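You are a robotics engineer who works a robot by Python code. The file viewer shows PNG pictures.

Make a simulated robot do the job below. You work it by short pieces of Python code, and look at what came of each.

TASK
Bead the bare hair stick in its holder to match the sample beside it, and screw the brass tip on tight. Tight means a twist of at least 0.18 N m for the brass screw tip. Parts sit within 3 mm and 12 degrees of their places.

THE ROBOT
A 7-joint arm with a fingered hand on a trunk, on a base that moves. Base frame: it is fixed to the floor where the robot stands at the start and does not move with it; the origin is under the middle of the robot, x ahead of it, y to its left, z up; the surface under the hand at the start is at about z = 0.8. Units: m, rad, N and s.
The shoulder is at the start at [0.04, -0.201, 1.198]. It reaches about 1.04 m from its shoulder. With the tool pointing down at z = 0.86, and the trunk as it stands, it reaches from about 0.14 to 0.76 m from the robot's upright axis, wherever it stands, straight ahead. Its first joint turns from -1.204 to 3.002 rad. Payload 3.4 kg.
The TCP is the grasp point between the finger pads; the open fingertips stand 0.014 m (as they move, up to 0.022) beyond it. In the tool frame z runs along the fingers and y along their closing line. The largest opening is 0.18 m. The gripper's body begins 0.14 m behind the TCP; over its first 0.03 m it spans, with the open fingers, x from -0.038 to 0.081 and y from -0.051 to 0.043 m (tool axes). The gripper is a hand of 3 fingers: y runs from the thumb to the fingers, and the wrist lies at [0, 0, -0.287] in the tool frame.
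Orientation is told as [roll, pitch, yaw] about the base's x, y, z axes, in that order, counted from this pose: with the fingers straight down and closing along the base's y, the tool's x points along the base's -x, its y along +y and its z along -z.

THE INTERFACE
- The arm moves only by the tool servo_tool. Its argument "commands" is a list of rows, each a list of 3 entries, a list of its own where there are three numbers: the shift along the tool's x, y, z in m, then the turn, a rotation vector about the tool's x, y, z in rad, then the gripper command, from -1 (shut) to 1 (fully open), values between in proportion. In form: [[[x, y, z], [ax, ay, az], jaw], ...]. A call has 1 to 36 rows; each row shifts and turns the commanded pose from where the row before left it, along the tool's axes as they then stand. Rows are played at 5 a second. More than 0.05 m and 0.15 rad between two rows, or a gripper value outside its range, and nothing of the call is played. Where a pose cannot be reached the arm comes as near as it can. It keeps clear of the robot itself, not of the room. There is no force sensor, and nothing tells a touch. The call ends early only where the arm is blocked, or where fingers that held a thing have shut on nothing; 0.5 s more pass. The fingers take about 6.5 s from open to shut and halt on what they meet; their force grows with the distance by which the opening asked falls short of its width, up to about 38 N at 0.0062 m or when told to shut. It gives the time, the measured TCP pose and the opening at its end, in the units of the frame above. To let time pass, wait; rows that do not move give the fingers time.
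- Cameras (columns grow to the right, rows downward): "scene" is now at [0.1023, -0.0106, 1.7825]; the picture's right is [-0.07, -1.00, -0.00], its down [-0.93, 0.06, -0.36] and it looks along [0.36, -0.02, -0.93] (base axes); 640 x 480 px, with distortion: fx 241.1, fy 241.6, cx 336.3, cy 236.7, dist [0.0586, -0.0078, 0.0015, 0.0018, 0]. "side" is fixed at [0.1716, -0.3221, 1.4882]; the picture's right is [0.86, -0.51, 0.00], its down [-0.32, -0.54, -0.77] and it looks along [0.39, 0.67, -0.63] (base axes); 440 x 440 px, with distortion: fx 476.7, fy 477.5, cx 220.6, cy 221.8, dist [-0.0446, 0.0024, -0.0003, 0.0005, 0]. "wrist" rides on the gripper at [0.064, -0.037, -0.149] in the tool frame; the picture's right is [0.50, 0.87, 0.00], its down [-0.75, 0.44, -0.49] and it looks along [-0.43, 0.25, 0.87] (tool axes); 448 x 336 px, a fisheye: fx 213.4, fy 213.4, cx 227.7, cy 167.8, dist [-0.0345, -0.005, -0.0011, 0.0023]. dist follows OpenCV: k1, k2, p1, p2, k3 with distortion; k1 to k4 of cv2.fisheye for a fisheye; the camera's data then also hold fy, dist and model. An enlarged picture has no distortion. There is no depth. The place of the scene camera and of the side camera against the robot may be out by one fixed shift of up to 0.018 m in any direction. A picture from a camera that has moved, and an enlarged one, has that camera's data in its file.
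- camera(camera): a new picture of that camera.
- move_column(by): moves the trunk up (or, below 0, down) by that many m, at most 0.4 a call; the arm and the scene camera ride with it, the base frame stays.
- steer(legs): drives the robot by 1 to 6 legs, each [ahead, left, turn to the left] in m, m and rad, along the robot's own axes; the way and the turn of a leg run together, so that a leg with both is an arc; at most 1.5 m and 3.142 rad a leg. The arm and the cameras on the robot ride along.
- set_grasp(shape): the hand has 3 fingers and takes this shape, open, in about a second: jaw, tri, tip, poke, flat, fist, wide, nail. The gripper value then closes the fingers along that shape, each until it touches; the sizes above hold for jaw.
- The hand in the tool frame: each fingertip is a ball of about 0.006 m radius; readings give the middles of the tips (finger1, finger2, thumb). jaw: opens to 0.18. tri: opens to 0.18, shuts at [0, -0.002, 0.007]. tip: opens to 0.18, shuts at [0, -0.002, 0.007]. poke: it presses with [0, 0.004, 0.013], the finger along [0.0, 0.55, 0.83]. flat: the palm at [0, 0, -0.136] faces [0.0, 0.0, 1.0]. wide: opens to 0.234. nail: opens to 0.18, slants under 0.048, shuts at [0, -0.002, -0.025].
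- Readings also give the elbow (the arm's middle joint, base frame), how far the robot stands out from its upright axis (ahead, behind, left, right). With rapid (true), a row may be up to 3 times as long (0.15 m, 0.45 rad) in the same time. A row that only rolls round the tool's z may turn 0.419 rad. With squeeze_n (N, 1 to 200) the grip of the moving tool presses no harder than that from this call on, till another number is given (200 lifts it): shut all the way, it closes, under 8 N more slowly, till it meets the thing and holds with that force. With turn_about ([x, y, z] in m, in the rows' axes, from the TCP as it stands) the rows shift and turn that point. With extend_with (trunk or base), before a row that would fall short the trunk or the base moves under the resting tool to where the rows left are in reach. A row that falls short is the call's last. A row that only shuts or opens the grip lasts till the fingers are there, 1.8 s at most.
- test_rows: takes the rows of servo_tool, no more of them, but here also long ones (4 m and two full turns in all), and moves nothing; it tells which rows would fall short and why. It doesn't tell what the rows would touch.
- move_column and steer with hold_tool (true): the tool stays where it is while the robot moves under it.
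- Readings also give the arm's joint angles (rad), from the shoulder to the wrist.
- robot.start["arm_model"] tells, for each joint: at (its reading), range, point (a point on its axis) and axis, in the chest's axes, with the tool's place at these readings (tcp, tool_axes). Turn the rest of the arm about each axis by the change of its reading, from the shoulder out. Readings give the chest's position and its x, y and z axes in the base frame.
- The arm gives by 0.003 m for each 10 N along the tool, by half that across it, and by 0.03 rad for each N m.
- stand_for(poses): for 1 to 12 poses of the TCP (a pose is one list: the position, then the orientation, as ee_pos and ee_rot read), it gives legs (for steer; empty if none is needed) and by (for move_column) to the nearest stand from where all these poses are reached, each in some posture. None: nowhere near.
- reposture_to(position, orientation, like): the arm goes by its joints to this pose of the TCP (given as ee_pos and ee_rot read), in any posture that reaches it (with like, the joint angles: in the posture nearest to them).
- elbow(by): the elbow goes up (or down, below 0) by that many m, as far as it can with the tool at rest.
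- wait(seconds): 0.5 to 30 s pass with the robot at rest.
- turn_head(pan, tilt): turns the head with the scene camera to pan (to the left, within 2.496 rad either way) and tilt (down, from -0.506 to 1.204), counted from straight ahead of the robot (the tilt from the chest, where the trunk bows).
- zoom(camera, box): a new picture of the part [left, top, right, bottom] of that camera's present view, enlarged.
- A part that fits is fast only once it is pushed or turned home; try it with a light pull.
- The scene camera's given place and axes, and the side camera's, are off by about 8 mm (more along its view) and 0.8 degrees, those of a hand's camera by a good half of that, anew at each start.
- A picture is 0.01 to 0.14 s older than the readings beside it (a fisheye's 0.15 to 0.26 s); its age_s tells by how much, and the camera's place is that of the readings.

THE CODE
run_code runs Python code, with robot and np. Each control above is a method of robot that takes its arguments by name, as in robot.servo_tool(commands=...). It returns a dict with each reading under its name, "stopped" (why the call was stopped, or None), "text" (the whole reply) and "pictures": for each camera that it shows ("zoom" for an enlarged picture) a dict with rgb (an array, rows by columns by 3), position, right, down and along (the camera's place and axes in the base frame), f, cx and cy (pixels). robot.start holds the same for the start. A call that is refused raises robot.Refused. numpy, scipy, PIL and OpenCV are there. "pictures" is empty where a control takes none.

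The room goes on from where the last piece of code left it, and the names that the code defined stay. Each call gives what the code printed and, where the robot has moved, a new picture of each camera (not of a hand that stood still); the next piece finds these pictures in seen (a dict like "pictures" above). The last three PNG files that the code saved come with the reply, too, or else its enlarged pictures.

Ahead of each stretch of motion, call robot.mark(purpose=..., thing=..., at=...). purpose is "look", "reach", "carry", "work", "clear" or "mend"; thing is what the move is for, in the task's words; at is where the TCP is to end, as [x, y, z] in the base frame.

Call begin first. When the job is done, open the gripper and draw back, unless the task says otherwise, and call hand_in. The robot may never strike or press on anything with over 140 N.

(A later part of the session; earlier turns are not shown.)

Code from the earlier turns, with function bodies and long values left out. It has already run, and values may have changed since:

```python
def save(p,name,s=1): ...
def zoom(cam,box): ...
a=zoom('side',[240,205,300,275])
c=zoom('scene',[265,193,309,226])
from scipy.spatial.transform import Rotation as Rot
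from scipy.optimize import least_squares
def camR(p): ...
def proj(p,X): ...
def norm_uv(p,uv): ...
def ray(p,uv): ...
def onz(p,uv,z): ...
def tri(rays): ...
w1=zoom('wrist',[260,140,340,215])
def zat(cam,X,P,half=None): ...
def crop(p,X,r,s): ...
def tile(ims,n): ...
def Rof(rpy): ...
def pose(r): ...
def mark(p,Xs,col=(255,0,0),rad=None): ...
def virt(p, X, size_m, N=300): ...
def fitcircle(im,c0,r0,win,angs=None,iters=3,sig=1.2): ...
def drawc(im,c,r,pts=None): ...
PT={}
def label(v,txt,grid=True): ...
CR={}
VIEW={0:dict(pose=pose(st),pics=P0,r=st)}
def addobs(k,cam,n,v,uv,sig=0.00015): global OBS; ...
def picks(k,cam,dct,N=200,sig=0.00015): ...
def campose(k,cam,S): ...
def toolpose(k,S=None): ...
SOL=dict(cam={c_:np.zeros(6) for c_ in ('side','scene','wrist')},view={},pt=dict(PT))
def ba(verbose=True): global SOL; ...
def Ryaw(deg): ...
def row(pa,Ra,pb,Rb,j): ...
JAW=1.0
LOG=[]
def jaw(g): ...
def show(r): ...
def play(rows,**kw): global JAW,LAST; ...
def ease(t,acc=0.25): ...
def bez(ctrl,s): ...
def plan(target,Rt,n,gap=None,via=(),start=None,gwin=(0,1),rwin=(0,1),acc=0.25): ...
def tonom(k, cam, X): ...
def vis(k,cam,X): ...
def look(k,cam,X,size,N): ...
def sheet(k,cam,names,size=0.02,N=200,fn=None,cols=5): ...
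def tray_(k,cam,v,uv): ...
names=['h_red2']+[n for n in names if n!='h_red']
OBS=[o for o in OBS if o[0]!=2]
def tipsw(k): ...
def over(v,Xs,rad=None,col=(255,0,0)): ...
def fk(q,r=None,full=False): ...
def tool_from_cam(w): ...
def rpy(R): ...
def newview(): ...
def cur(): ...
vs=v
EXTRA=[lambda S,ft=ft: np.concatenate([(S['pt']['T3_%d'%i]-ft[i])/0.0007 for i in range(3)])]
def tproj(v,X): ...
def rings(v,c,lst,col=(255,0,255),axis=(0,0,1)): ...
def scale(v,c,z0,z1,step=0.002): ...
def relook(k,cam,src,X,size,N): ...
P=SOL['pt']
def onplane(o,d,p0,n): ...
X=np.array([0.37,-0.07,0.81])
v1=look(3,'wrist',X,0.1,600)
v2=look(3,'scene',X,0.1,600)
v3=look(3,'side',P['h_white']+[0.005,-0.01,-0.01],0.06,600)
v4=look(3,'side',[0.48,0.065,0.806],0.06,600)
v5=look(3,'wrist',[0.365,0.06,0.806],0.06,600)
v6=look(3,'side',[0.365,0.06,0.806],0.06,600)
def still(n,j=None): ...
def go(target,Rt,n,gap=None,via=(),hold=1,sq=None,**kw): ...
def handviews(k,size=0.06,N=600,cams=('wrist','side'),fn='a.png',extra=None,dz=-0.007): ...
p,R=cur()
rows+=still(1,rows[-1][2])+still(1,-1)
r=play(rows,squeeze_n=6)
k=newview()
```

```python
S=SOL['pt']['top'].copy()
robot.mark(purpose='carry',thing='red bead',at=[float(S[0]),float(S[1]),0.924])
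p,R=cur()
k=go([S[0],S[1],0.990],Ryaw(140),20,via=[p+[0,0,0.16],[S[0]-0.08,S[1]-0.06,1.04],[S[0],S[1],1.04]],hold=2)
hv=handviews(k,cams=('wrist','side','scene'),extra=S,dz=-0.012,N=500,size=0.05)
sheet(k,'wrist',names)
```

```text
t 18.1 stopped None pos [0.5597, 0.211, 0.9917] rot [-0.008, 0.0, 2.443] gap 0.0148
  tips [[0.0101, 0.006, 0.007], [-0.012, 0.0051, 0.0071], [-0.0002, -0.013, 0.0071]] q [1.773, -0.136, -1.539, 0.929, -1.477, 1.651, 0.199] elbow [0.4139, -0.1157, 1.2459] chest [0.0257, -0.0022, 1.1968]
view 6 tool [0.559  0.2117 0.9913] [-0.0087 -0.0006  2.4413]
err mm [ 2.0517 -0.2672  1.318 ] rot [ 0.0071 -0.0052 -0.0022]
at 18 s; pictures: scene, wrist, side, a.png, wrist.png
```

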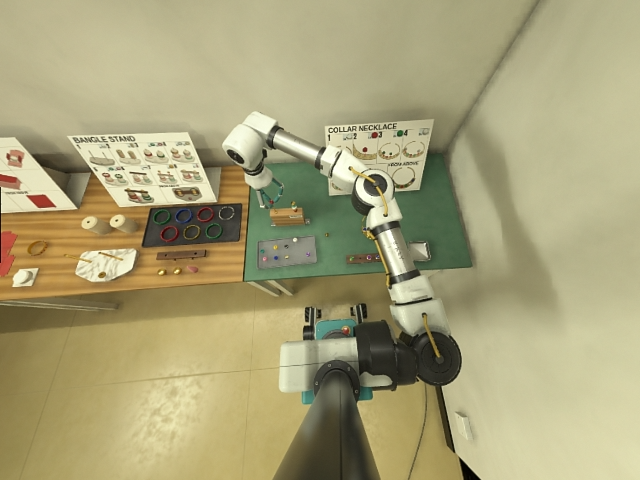

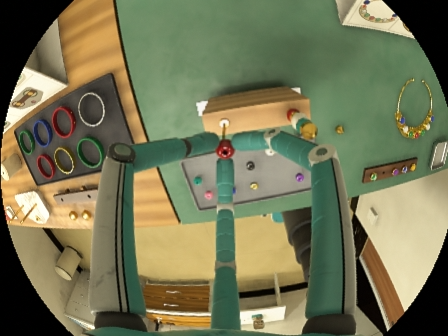

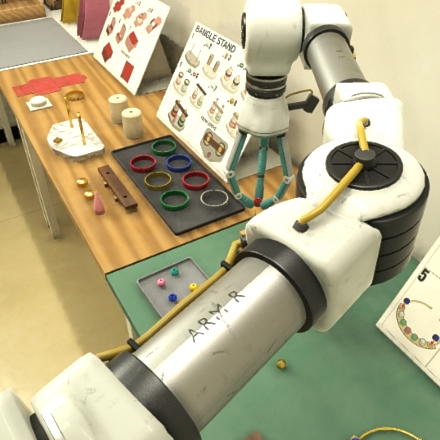

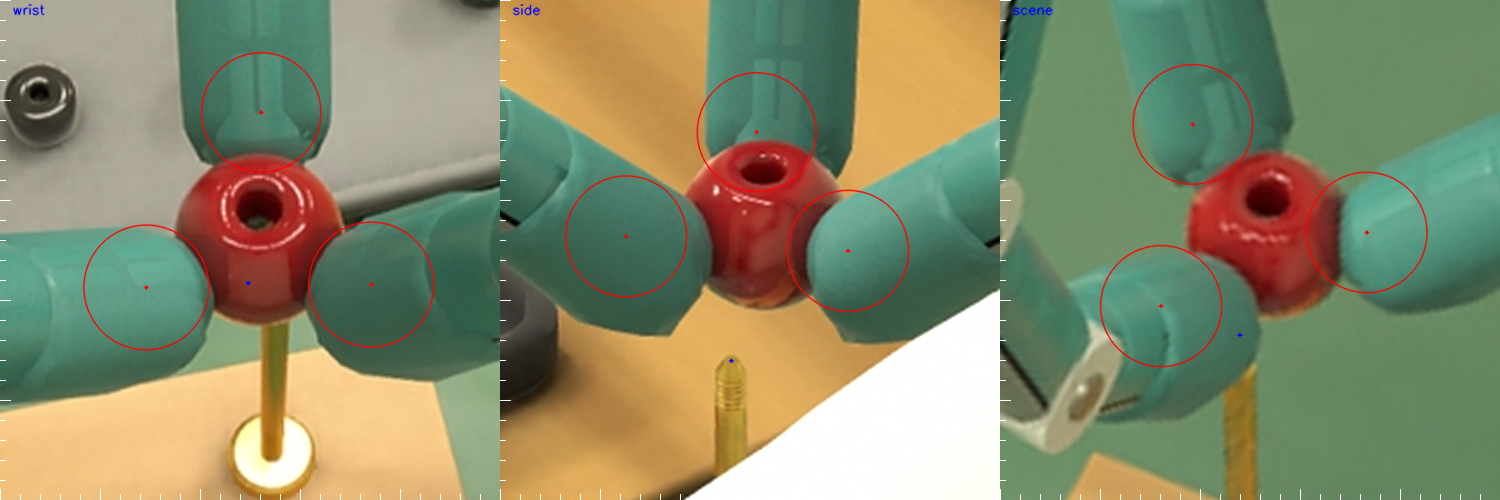

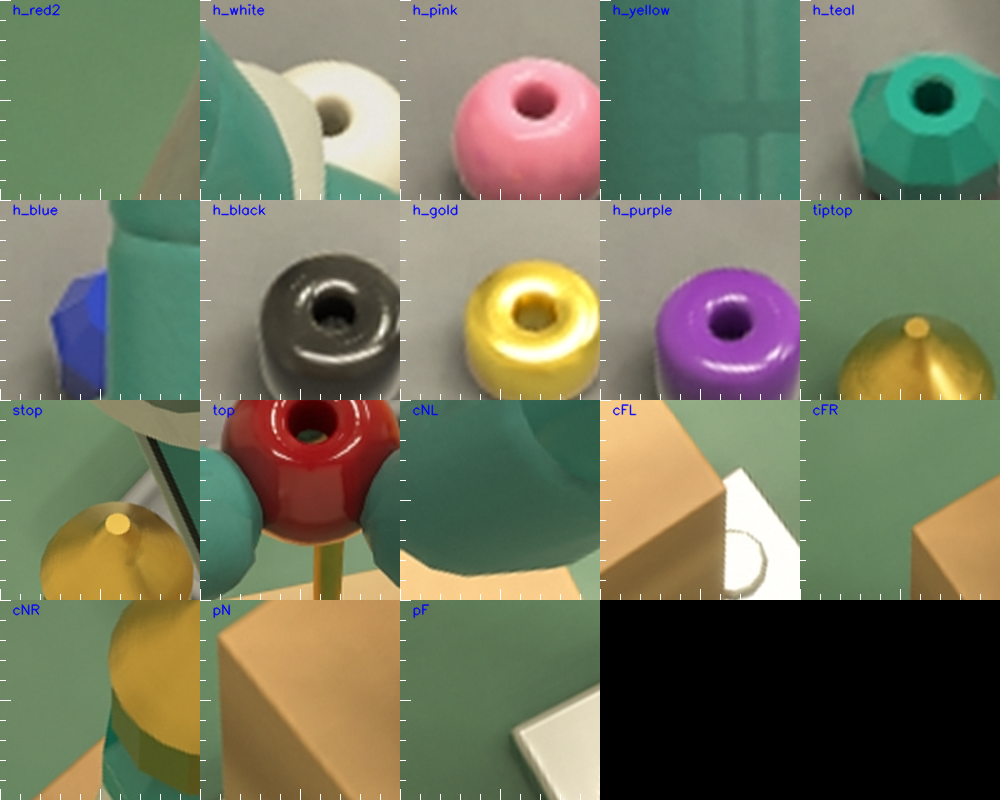

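```python
SIGP,SIGR=0.001,0.0025
picks(6,'wrist',dict(h_pink=(535,102),h_teal=(933,97),h_black=(334,313),h_gold=(535,312),h_purple=(730,321),tiptop=(917,328),stop=(118,524),cFL=(726,490),cFR=(912,528),pF=(512,730)))
ba(False)
PT['base']=SOL['pt']['base']=np.r_[SOL['pt']['top'][:2],SOL['pt']['cNL'][2]+0.004]
names=[n for n in names if n!='h_red2']+['base']
sheet(6,'scene',names)
ims=[]
for kk,cam,src in ((0,'side',a),(0,'scene',c),(0,'wrist',w1),(6,'wrist',None),(6,'scene',None)):
    v=relook(kk,cam,src,PT['base'],0.016,320) if src is not None else look(kk,cam,PT['base'],0.016,320)
    CR[kk,cam,'base']=v; ims.append(label(rings(v,PT['base'],[(PT['base'][2],0.0056),(PT['base'][2],0.00165),(PT['base'][2],0.0)]),cam))
save(tile(ims,3),'a.png')
```

```text
at 18 s; pictures: scene.png, a.png
```

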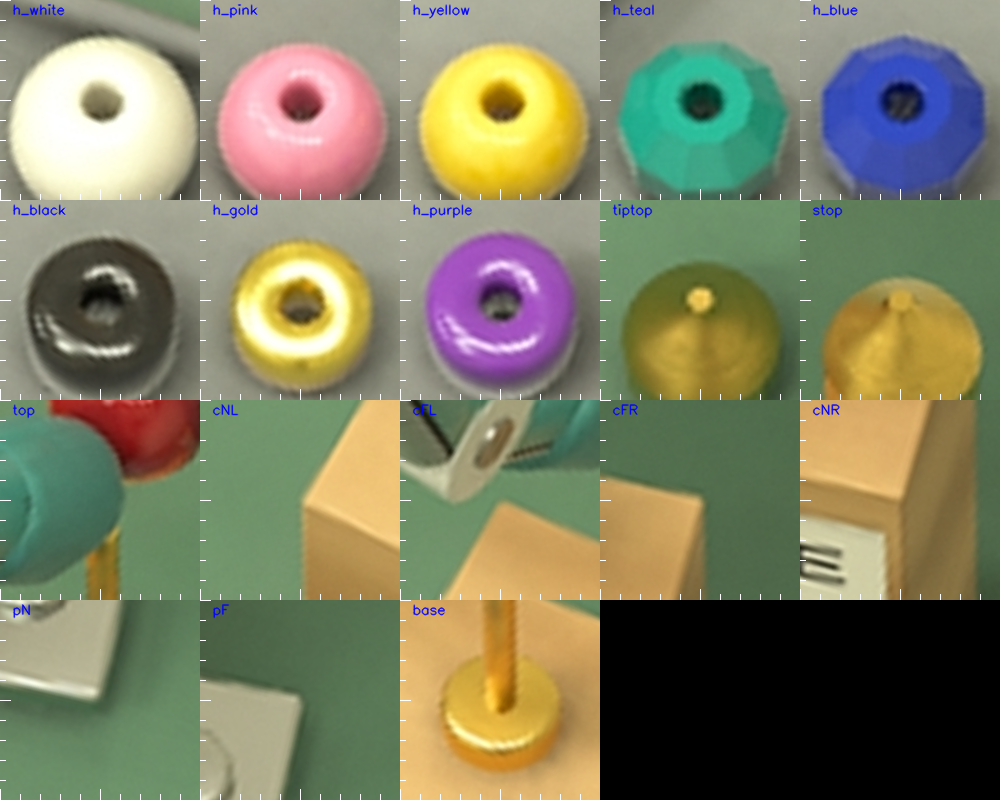

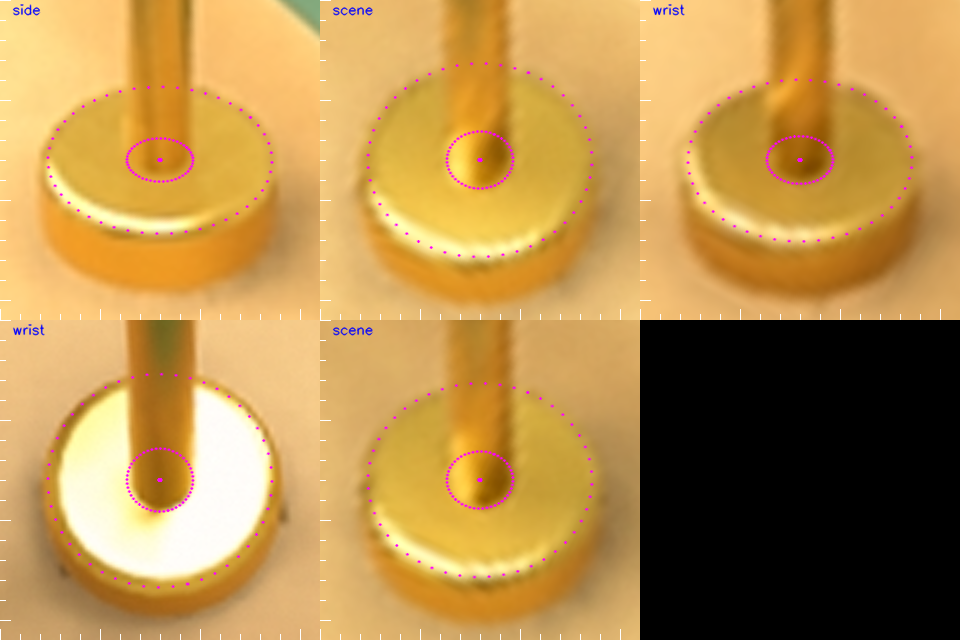

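```python
picks(6,'scene',dict(h_white=(101,102),h_pink=(301,102),h_yellow=(502,102),h_teal=(702,101),h_blue=(903,102),h_black=(101,303),h_gold=(301,302),h_purple=(500,301),tiptop=(700,299),stop=(901,300),cNL=(303,500),cFL=(501,501),cFR=(702,498),cNR=(901,500),pN=(101,698),pF=(302,698)),sig=0.0002)
picks(0,'side',dict(base=(160,159)),N=320);picks(0,'scene',dict(base=(479,159)),N=320);picks(0,'wrist',dict(base=(801,159)),N=320)
picks(6,'wrist',dict(base=(162,480)),N=320,sig=0.0001);picks(6,'scene',dict(base=(482,479)),N=320)
EXTRA=[EXTRA[0],lambda S:(S['pt']['top'][:2]-S['pt']['base'][:2])/0.0001]
ba()
p,R=toolpose(6); print(p,rpy(R))
def beadviews(k,cams=('wrist','side','scene'),dz=-0.006,size=0.025,N=500,fn='a.png',X=None):
    p,R=toolpose(k); out={}
    for cam in cams: out[cam]=look(k,cam,p+[0,0,dz] if X is None else X,size,N)
    save(tile([label(out[c_],c_) for c_ in cams],len(cams)),fn); return out
bv=beadviews(6)
```

```text
cost 25.611198832350617 n 126
side [-0.0058  0.0049 -0.0056 -0.0061  0.0038 -0.0015] [0.0018 0.0013 0.0021 0.0015 0.0027 0.0023]
scene [ 0.0052  0.0027 -0.0094 -0.0036 -0.008  -0.0002] [0.002  0.0018 0.0028 0.0022 0.0024 0.0033]
wrist [ 0.001   0.0012 -0.002  -0.004  -0.0002  0.0031] [0.0005 0.0005 0.0009 0.0016 0.0021 0.003 ]
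(0, 'scene') [-0.0591 -0.1918  0.0246  0.0328  0.0423  0.4253]
(0, 'wrist') [ 0.7567  0.625   0.2642 -0.585   0.2872 -0.9488]
(1, 'wrist') [-0.1095 -0.4604 -0.4862  0.5133  0.2053 -0.2237]
(3, 'scene') [-0.0723  0.1682  0.0316  0.0246 -0.0363 -0.1102]
(3, 'wrist') [-0.0899  0.7361 -0.3335  0.6015 -0.4134 -0.2106]
(6, 'scene') [ 0.0953 -0.01   -0.0211  0.2549  0.1265 -0.1857]
(6, 'wrist') [-0.4266 -0.858   0.5302 -0.8112  0.786   1.2408]
T3_0 [0.0204 0.0111 0.007 ] [0.4369 0.4348 0.568 ]
T3_1 [-0.0192  0.0107  0.0073] [0.475  0.4414 0.5881]
T3_2 [ 0.0002 -0.0232  0.0085] [0.4851 0.4545 0.6018]
base [0.5567 0.2142 0.9077] [0.9067 0.9627 0.9191]
cFL [0.5716 0.239  0.9038] [0.9808 1.0425 0.9273]
cFR [0.5717 0.1095 0.9038] [0.7984 0.849  0.9082]
cNL [0.5418 0.239  0.9038] [0.9442 1.0015 0.9302]
cNR [0.5419 0.1094 0.9038] [0.7523 0.796  0.9292]
h_black [0.4402 0.1903 0.814 ] [0.7767 0.8129 1.0176]
h_blue [0.3922 0.2331 0.8157] [0.8605 0.8885 1.0364]
h_gold [0.3943 0.1882 0.811 ] [0.7687 0.7968 1.0281]
h_pink [0.3901 0.2781 0.8169] [0.9661 0.9921 1.0313]
h_purple [0.3984 0.0983 0.8141] [0.6419 0.6604 1.0133]
h_red [0.31   0.074  0.8126] [0.6935 0.7175 1.0449]
h_red2 [ 0.3456 -0.0166  0.8126] [0.6933 0.6878 1.0691]
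h_teal [0.4256 0.2917 0.8158] [0.9984 1.0318 1.0402]
h_white [0.4665 0.1523 0.8192] [0.7332 0.7797 1.0513]
h_yellow [0.4382 0.2353 0.817 ] [0.8696 0.9065 1.0352]
pF [0.5685 0.0875 0.8023] [0.8163 0.8546 1.0629]
pN [0.5453 0.0872 0.8028] [0.7973 0.8286 1.1393]
stop [0.5569 0.1342 0.979 ] [0.7856 0.8374 0.8629]
tiptop [0.4843 0.0144 0.8182] [0.6802 0.6838 1.016 ]
top [0.5567 0.2142 0.9657] [0.9074 0.9633 0.875 ]
[0.5586 0.2108 0.9918] [-0.0076 -0.0006  2.4425]
at 18 s; pictures: a.png
```

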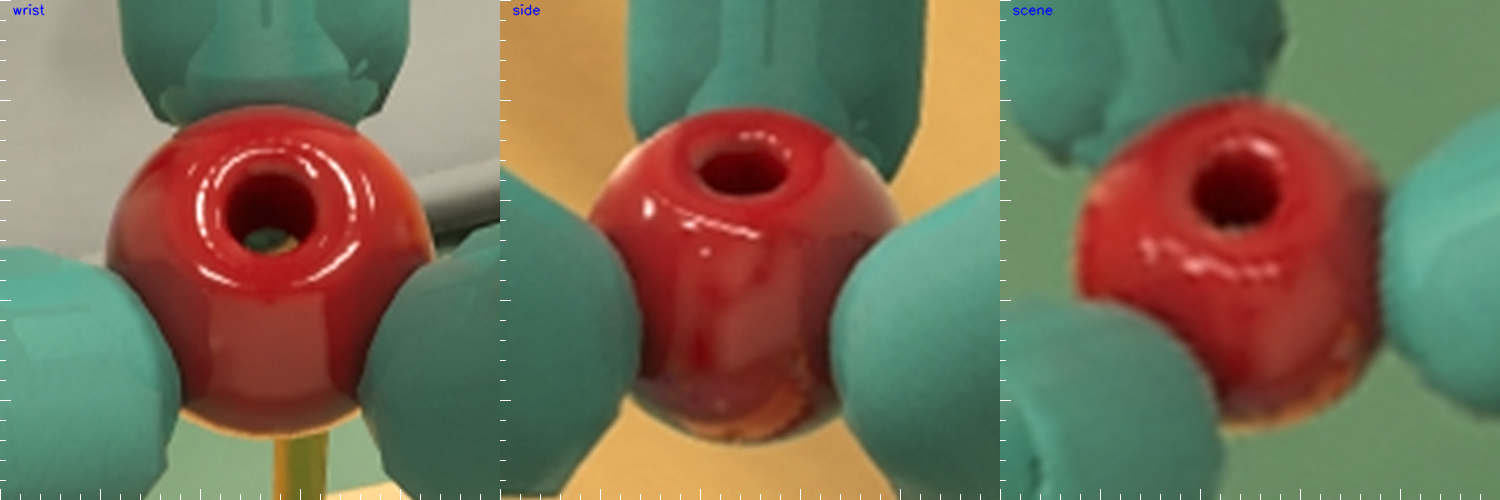

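```python
def tri3(k,vs_,uvs,N=500):
    return tri([tray_(k,cam,vs_[cam],(uv[0]%N,uv[1]%N)) for cam,uv in uvs.items()])
H,e1=tri3(6,bv,dict(wrist=(271,213),side=(743,172),scene=(1236,193)))
C,e2=tri3(6,bv,dict(wrist=(270,271),side=(745,277),scene=(1238,264)))
S=SOL['pt']['top'].copy()
print('hole',(H-S)*1000,np.array(e1)*1000); print('centre',(C-S)*1000,np.array(e2)*1000)
p,R=toolpose(6); print('in tool',R.T@(H-p)*1000,R.T@(C-p)*1000)
HT,CT=R.T@(H-p),R.T@(C-p)
```

```text
hole [ 2.1435 -2.4039 24.3243] [0.1129 0.0484 0.1002]
centre [ 2.2222 -2.4457 17.7129] [0.1068 0.0398 0.0695]
in tool [-0.3968 -0.872   1.7927] [-0.3055 -0.8403  8.404 ]
at 18 s; pictures: none, as the robot has not moved
```

```python
def nudge(d,n=3,hold=2,gap=None,sq=None,Rt=None,**kw):
    p,R=cur(); return go(p+np.array(d,float)/1000,R if Rt is None else Rt,n,gap=gap,hold=hold,sq=sq,**kw)
k=nudge([-2.25,2.47,-8.7],4)
bv=beadviews(k,X=S+[0,0,0.008])
```

```text
t 19.4 stopped None pos [0.5565, 0.2127, 0.9837] rot [-0.01, 0.0, 2.441] gap 0.0149
  tips [[0.0101, 0.006, 0.007], [-0.0108, 0.0062, 0.0065], [-0.0002, -0.013, 0.0071]] q [1.761, -0.138, -1.546, 0.941, -1.482, 1.639, 0.211] elbow [0.4142, -0.116, 1.2423] chest [0.0258, -0.0022, 1.1968]
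view 7 tool [0.5566 0.2131 0.981 ] [-0.0086  0.0019  2.4411]
err mm [-0.1789 -1.1062 -1.6524] rot [-0.0017 -0.0018 -0.0002]
at 19 s; pictures: scene, wrist, side, a.png
```

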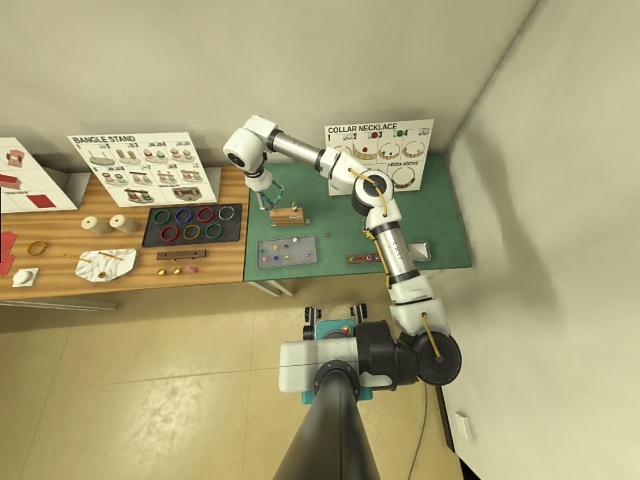

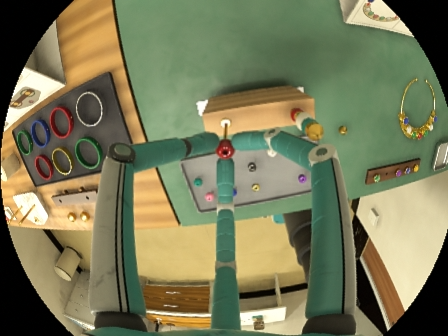

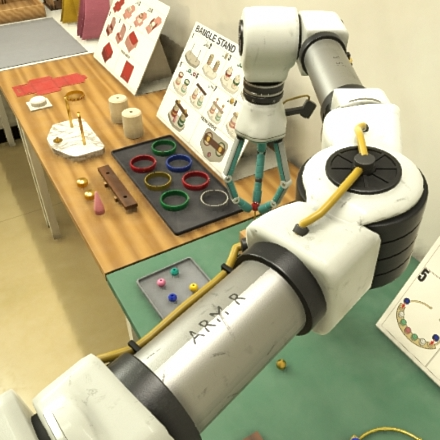

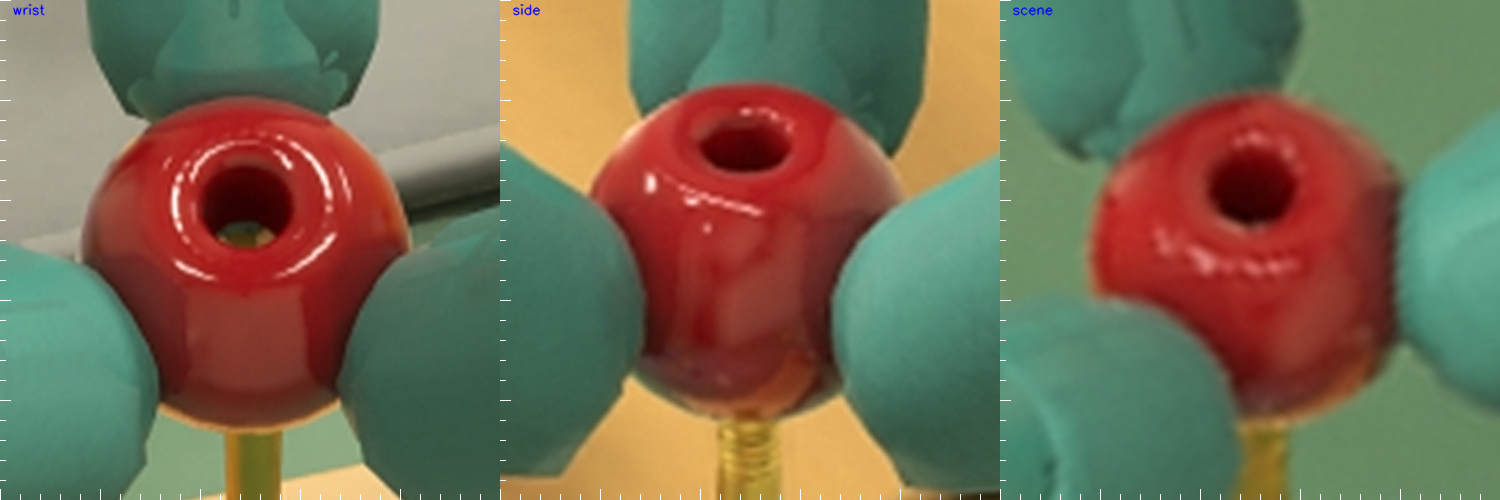

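```python
p,R=cur()
k=go(p+np.array([0.22,0.22,-17])/1000,R,7,via=[p+np.array([0.22,0.22,0])/1000]*3,hold=2)
bv=beadviews(k,X=S+[0,0,-0.008],size=0.03)
```

```text
t 21.4 stopped None pos [0.557, 0.2121, 0.9672] rot [-0.01, 0.0, 2.441] gap 0.0145
  tips [[0.0106, 0.0058, 0.0066], [-0.0108, 0.0062, 0.0065], [-0.0002, -0.013, 0.0071]] q [1.74, -0.134, -1.559, 0.948, -1.494, 1.618, 0.215] elbow [0.4181, -0.1177, 1.2318] chest [0.0258, -0.0022, 1.1968]
view 8 tool [0.5557 0.2134 0.9654] [-0.009   0.0008  2.4419]
err mm [-1.1212  0.0737  1.4573] rot [0.001  0.0006 0.0008]
at 21 s; pictures: scene, wrist, side, a.png
```

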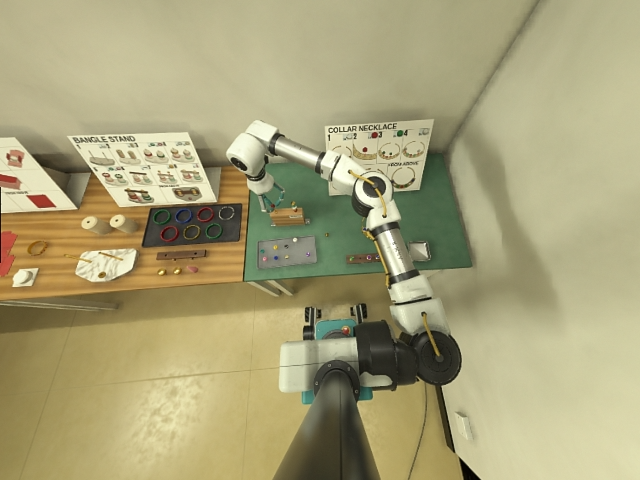

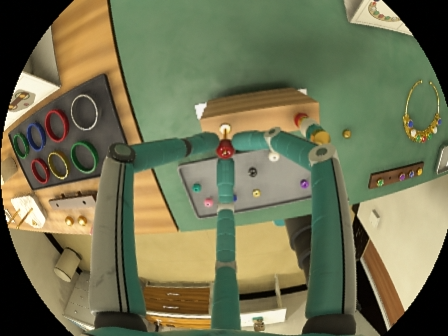

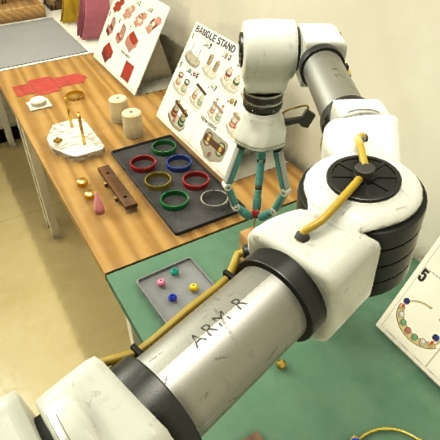

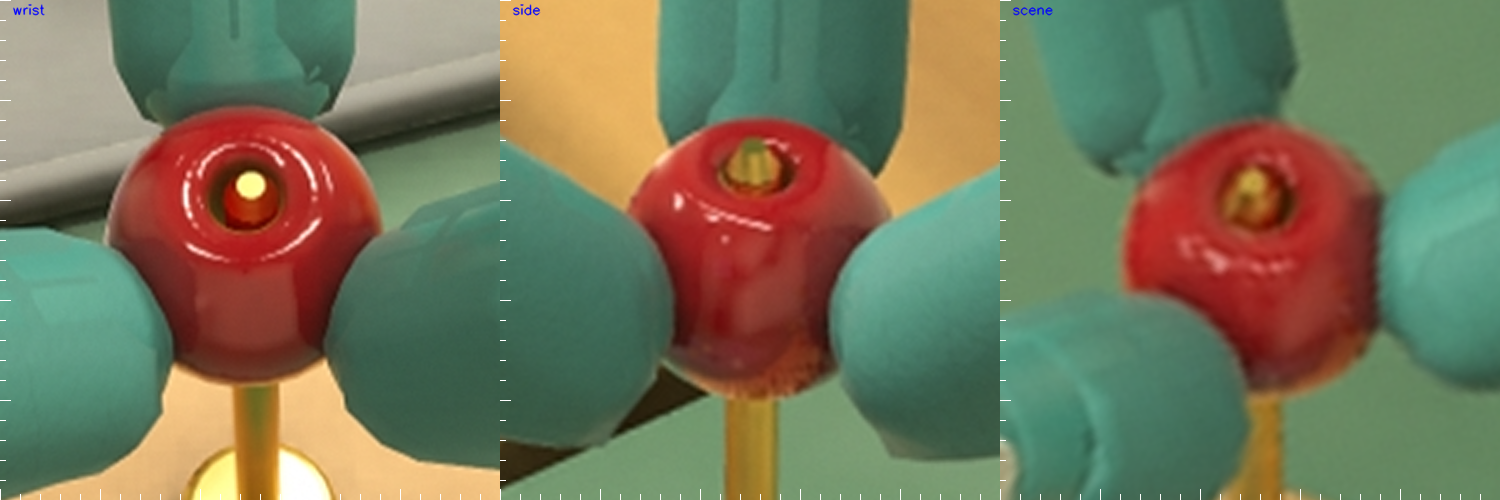

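```python
p,R=cur()
rows,_=plan(p+np.array([0,0.7,-41.5])/1000,R,9,start=cur())
rows+=still(1,-1)+still(1,jaw(0.028))
r=play(rows); k=newview()
bv=beadviews(k,X=np.r_[S[:2],0.918],size=0.06)
```

```text
t 24.4 stopped None pos [0.5585, 0.2134, 0.9244] rot [-0.01, 0.0, 2.441] gap 0.0283
  tips [[0.0172, 0.0105, 0.0072], [-0.0177, 0.0092, 0.0066], [0.0001, -0.0197, 0.0067]] q [1.684, -0.134, -1.592, 0.956, -1.524, 1.566, 0.22] elbow [0.4161, -0.1174, 1.2095] chest [0.0258, -0.0022, 1.1968]
view 9 tool [0.5564 0.215  0.9229] [-0.0101 -0.0002  2.4422]
at 24 s; pictures: scene, wrist, side, a.png
```

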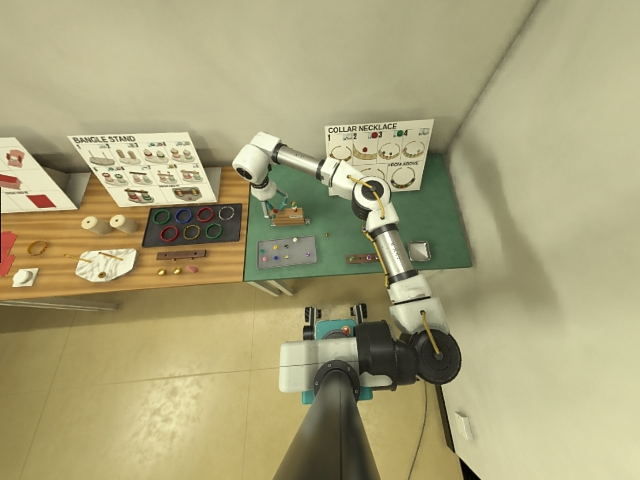

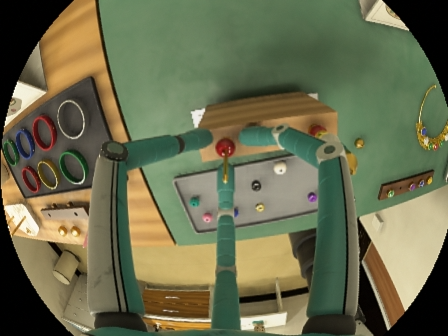

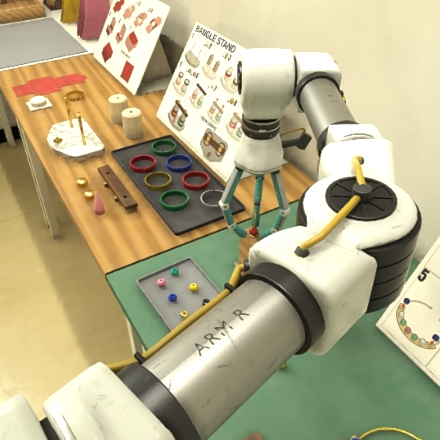

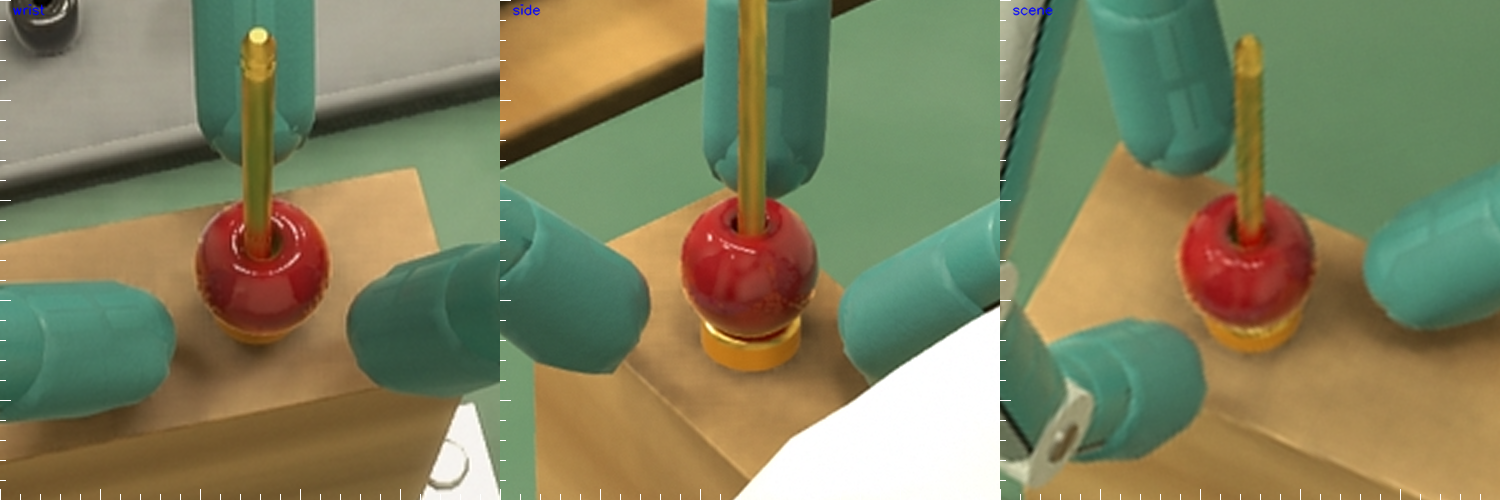

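```python
def cmdpose(upto=None):
    p,R=toolpose(0)
    for rows,r in LOG[:upto]:
        for d,w,j in rows:
            p=p+R@np.array(d); R=R@Rot.from_rotvec(w).as_matrix()
    return p,R
for i in range(len(LOG)):
    p,R=cmdpose(i+1); print(i,p,rpy(R),(np.array(LOG[i][1]['ee_pos'])-p)*1000,np.array(LOG[i][1]['ee_rot'])-rpy(R))
G=SOL['pt']['h_gold']
p,R=cur()
via=[p+[0,0,0.13],p+[-0.03,0,0.11],[G[0],G[1],1.0],[G[0],G[1],0.93]]
rows,Pp=plan([G[0],G[1],0.828],Ryaw(140),20,gap=0.028,via=via,start=cur()); print(Pp)
```

```text
0 [0.3661 0.0158 1.0142] [-0.0005  0.0016  1.4813] [-0.2627  0.384   1.698 ] [-0.0005  0.0044 -0.0023]
1 [0.3096 0.0731 0.8536] [-0.0038 -0.0023  2.6203] [0.3853 2.5975 2.9381] [ 0.0028 -0.0037  0.0027]
2 [ 0.3466 -0.0175  0.8189] [-0.0036  0.0005  2.4407] [-1.6036  0.7013  2.4672] [0.0046 0.0005 0.0023]
3 [ 0.3477 -0.0179  0.8126] [-0.004  -0.0012  2.4413] [0.0432 0.9112 2.0719] [0.005  0.0022 0.0017]
4 [0.5598 0.2094 0.9895] [-0.0033 -0.0054  2.4417] [-0.1122  1.5706  2.2392] [-0.0047  0.0054  0.0013]
5 [0.5575 0.2119 0.9808] [-0.0033 -0.0054  2.4417] [-0.9986  0.8109  2.9254] [-0.0067  0.0054 -0.0007]
6 [0.5576 0.2121 0.9638] [-0.0033 -0.0054  2.4417] [-0.5656 -0.0199  3.4266] [-0.0067  0.0054 -0.0007]
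7 [0.5572 0.2128 0.9223] [-0.0033 -0.0054  2.4417] [1.2824 0.5966 2.1254] [-0.0067  0.0054 -0.0007]
[[0.5564 0.215  0.9229]
 [0.5563 0.2149 0.9254]
 [0.5563 0.2149 0.9326]
 [0.5559 0.2149 0.9447]
 [0.5547 0.2149 0.9615]
 [0.5507 0.2145 0.9829]
 [0.5396 0.2132 1.004 ]
 [0.5185 0.2103 1.0142]
 [0.4948 0.2065 1.0121]
 [0.4726 0.2027 1.0035]
 [0.4524 0.1992 0.9909]
 [0.4345 0.1959 0.975 ]
 [0.4196 0.1931 0.9562]
 [0.4084 0.191  0.9349]
 [0.4009 0.1895 0.9121]
 [0.3966 0.1887 0.8883]
 [0.3949 0.1883 0.8666]
 [0.3944 0.1882 0.8497]
 [0.3943 0.1882 0.8377]
 [0.3943 0.1882 0.8304]
 [0.3943 0.1882 0.828 ]]
at 24 s; pictures: none, as the robot has not moved
```

```python
OFF=np.array([-0.00125,0.00135,0.002]); GC=np.array([-0.0003,-0.00085,0])
def cmd_for(X,Rt): return np.array(X,float)-Rt@GC-OFF
def goc(target,Rt,n,gap=None,via=(),hold=2,sq=None,tail=(),**kw):
    rows,_=plan(np.array(target,float),Rt,n,gap=gap,via=via,start=cmdpose(),**kw)
    rows+=still(hold,rows[-1][2])+list(tail)
    r=play(rows,**({} if sq is None else dict(squeeze_n=sq))); k=newview(); VIEW[k]['cmd']=cmdpose(); print('cmd',cmdpose()[0]); return k
def nudge(d,n=3,Rt=None,first=False,**kw):
    p,R=cmdpose(); d=np.array(d,float)/1000
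    via=[p+d*[1,1,0]]*3 if first else ()
    return goc(p+d,R if Rt is None else Rt,n,via=via,**kw)
def fitview(k,cam):
    ob=[o for o in OBS if o[0]==k and o[1]==cam]
    def res(x):
        SOL['view'][k,cam]=x; o,R=campose(k,cam,SOL); out=[x/([SIGP]*3+[SIGR]*3)]
        for _,_,n,dc,sig in ob:
            Xc=R.T@(SOL['pt'][n]-o); out.append((Xc-dc*np.linalg.norm(Xc))/sig)
        return np.concatenate(out)
    s=least_squares(res,np.zeros(6),x_scale=0.001,loss='soft_l1',f_scale=2); SOL['view'][k,cam]=s.x
    print('fit',k,cam,s.x*1000,'res',np.linalg.norm(s.fun[6:].reshape(-1,3),axis=1).round(1))
robot.mark(purpose='reach',thing='gold spacer bead',at=[float(G[0]),float(G[1]),0.818])
Rg=Rof([-0.001,-0.002,np.radians(140)])
p,R=cmdpose(); T_=cmd_for([G[0],G[1],0.826],Rg)
via=[p+[0,0,0.11],p+[-0.03,0,0.10],[T_[0],T_[1],0.99],[T_[0],T_[1],0.93]]
k=goc(T_,Rg,19,gap=0.026,via=via)
hv=handviews(k,extra=G)
sheet(k,'wrist',names)
```

```text
t 28.7 stopped None pos [0.3935, 0.1873, 0.8275] rot [-0.003, -0.002, 2.444] gap 0.0265
  tips [[0.0172, 0.0105, 0.0072], [-0.0167, 0.0092, 0.0077], [0.0001, -0.0197, 0.0067]] q [1.566, -0.012, -1.698, 1.545, -1.646, 1.442, 0.695] elbow [0.4221, -0.1626, 1.1618] chest [0.0253, -0.0026, 1.1968]
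view 10 tool [0.3936 0.1871 0.8261] [-0.0012 -0.      2.4431]
cmd [0.3952 0.186  0.824 ]
at 29 s; pictures: scene, wrist, side, a.png, wrist.png
```

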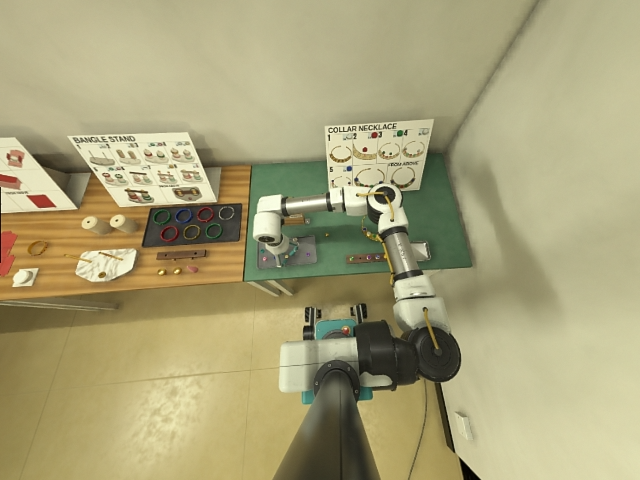

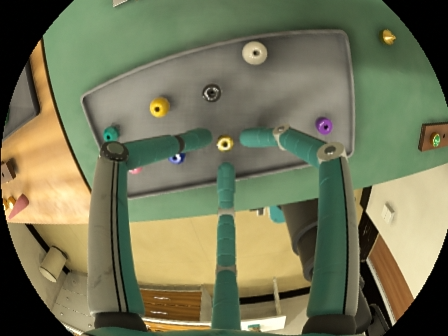

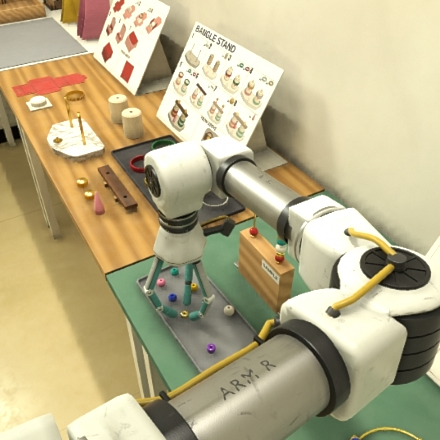

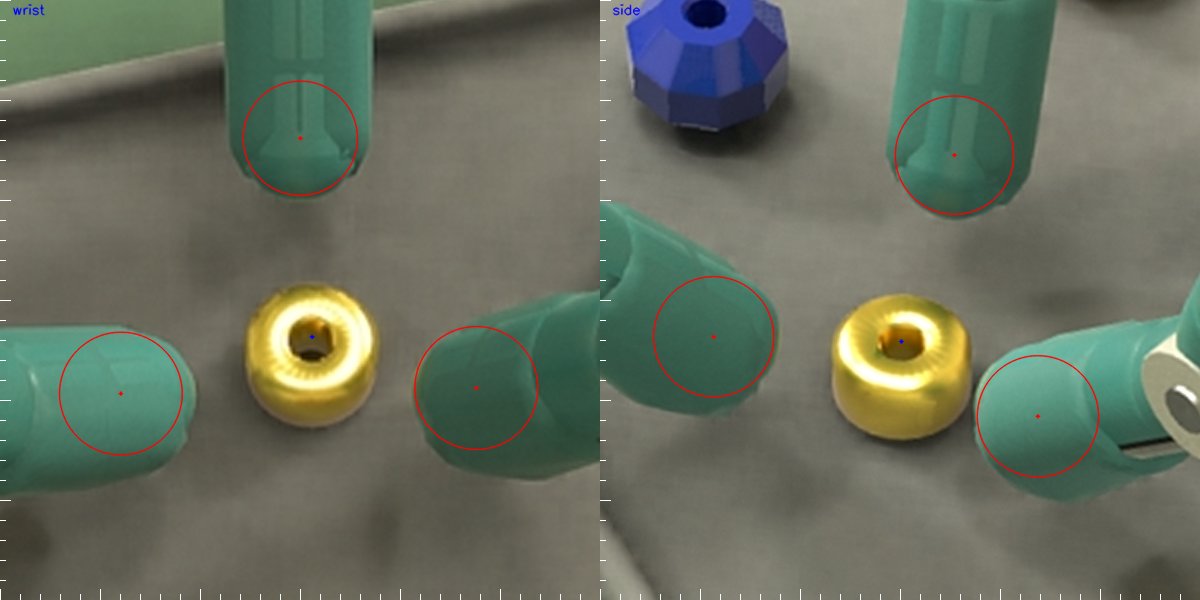

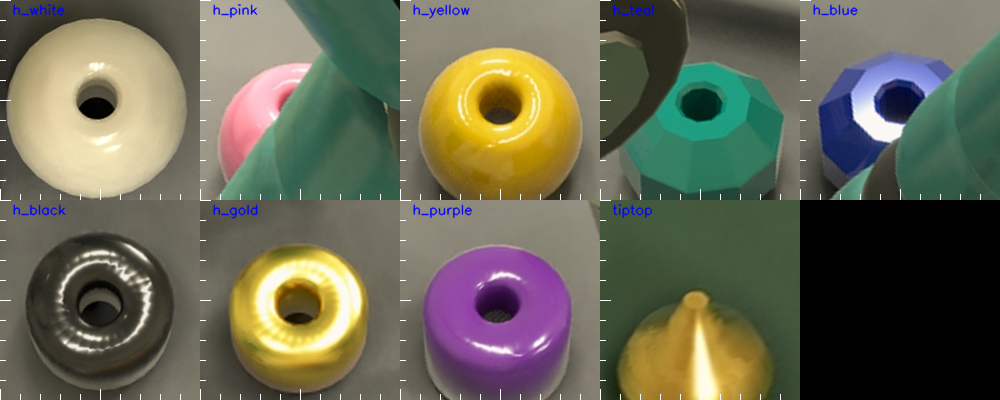

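```python
picks(10,'wrist',dict(h_white=(97,99),h_yellow=(500,102),h_teal=(701,102),h_blue=(900,103),h_black=(100,303),h_gold=(298,303),h_purple=(497,304),tiptop=(696,300)))
fitview(10,'wrist'); p,R=toolpose(10); print(p,rpy(R),'grasp centre - G',(p+R@(GC+[0,0,0.008])-G)*1000, 'true-cmd',(p-cmdpose()[0])*1000)
# lowest point of the fingertips (nail corner) from view 6 side picture
p6,R6=toolpose(6)
v=relook(0,'side',CR[0,'side','h_gold']['src'],G-[0,0,0.004],0.024,500)
v2=look(10,'side',G-[0,0,0.004],0.024,500)
ims=[label(scale(rings(x,G,[(0.8103,0.0069),(0.8043,0.0069),(0.8115,0.0055)]),G,0.80,0.816),'') for x in (v,v2)]
T=tipsw(10); vv=[look(10,'side',T[1],0.024,500),look(10,'wrist',T[0],0.024,500)]
save(tile(ims+[label(over(x,T,0.006),'') for x in vv],2),'a.png')
```

```text
fit 10 wrist [-0.221   0.1285  0.3352 -0.2944  1.2347 -0.7129] res [0.  0.6 0.3 0.2 0.4 0.6 1.2 0.5]
[0.3934 0.1872 0.8264] [-0.0002 -0.0008  2.4424] grasp centre - G [-0.6034 -0.1651  7.4115] true-cmd [-1.8506  1.1802  2.3925]
at 29 s; pictures: a.png
```

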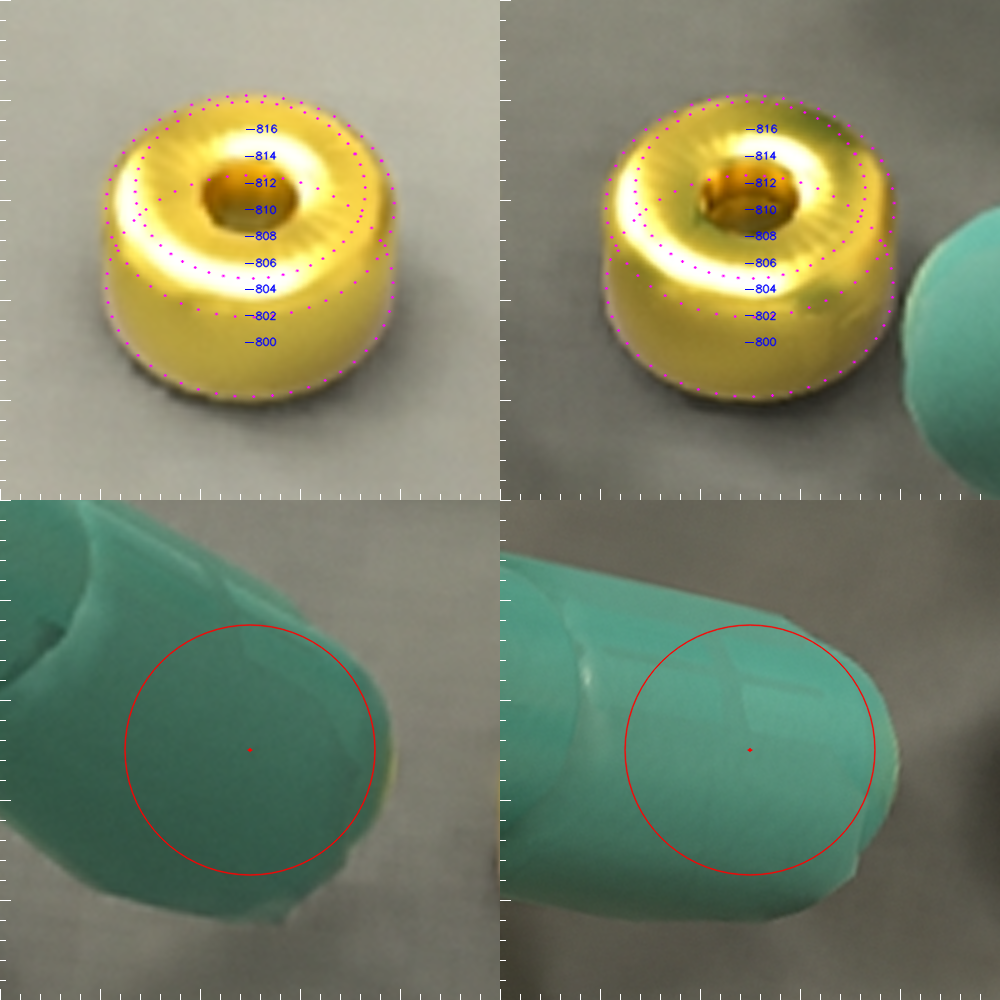

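```python
k=nudge([0.55,0.15,-9.3],4,gap=0.021,hold=1,tail=still(1,-1),sq=6)
hv=handviews(k,extra=G,size=0.045)
```

```text
t 30.8 stopped None pos [0.3954, 0.1875, 0.8171] rot [-0.003, -0.002, 2.444] gap 0.0119
  tips [[0.0101, 0.0056, 0.0069], [-0.0088, 0.0053, 0.0066], [-0.0001, -0.0114, 0.0076]] q [1.553, -0.014, -1.707, 1.538, -1.656, 1.433, 0.691] elbow [0.422, -0.1633, 1.1587] chest [0.0261, -0.0015, 1.1972]
view 11 tool [0.394  0.1877 0.8175] [-0.0024 -0.0008  2.4432]
cmd [0.3958 0.1862 0.8147]
at 31 s; pictures: scene, wrist, side, a.png
```

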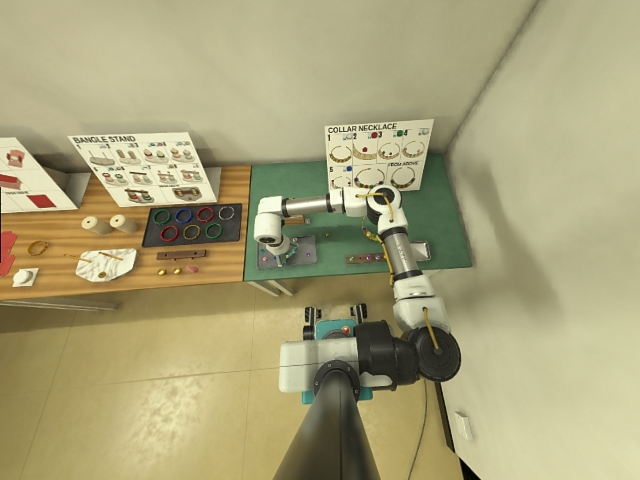

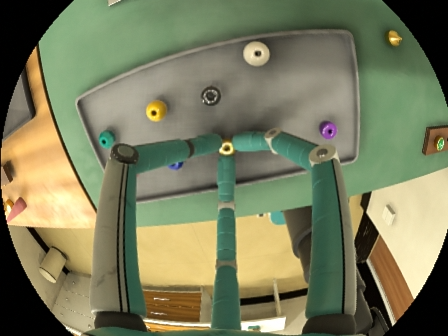

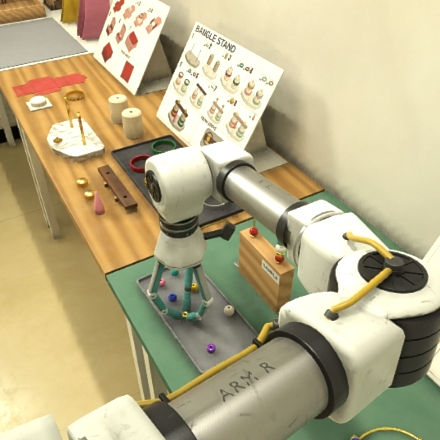

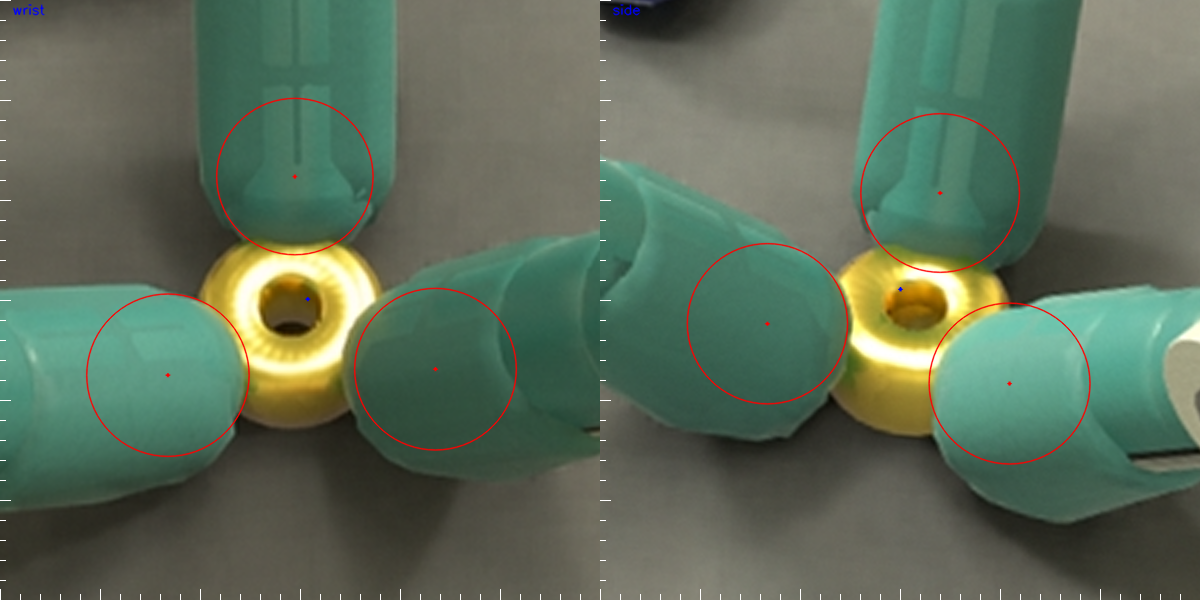

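```python
H,e=tri3(11,hv,dict(wrist=(291,304),side=(916,304)),N=600); p,R=toolpose(11); print(H,e,R.T@(H-p)*1000)
ht=R.T@(H-p)
# commanded pose at the stick: reference from the red bead
pr,Rr=cmdpose(7); pr=pr+[0,0.0004,0]
Rs=Rof([0.004,-0.0054,np.radians(140)])
AX=pr+Rr@CT      # commanded-frame point on the stick's axis; true z there 0.9571
DZ=0.9571-AX[2]; print(AX,DZ)
def at_stick(pt_tool,ztrue,Rt): return np.r_[AX[:2],ztrue-DZ]-Rt@np.array(pt_tool)
T_=at_stick(ht+[0,0,0.008],S[2]+0.007,Rs); print(T_)
robot.mark(purpose='carry',thing='gold spacer bead',at=[float(S[0]),float(S[1]),0.937])
p,R=cmdpose()
k=goc(T_,Rs,18,via=[p+[0,0,0.15],[T_[0]-0.09,T_[1],1.04],[T_[0],T_[1],1.04]])
bv=beadviews(k,X=S+[0,0,0.008],size=0.03)
sheet(k,'wrist',names)
```

```text
[0.3947 0.1867 0.8109] [0.0002894083914686644, 0.00028940839146874295] [1.1226 0.3197 6.5599]
[0.5579 0.2134 0.9554] 0.0017259784923537858
[0.5573 0.2144 0.9856]
t 32.5 stopped stopped in row 6: the held thing left the tool; the commanded pose is now the measured one pos [0.4029, 0.1896, 0.8908] rot [-0.003, -0.002, 2.444] gap 0.0001
  tips [[0.0051, 0.0028, 0.0079], [-0.0055, 0.0033, 0.008], [-0.0003, -0.0045, 0.0086]] q [1.648, -0.01, -1.621, 1.539, -1.564, 1.52, 0.677] elbow [0.424, -0.1642, 1.1976] chest [0.0264, -0.0014, 1.1972]
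view 12 tool [0.4016 0.1902 0.8905] [-0.0031 -0.0005  2.4438]
cmd [0.5573 0.2144 0.9856]
at 33 s; pictures: scene, wrist, side, a.png, wrist.png
```

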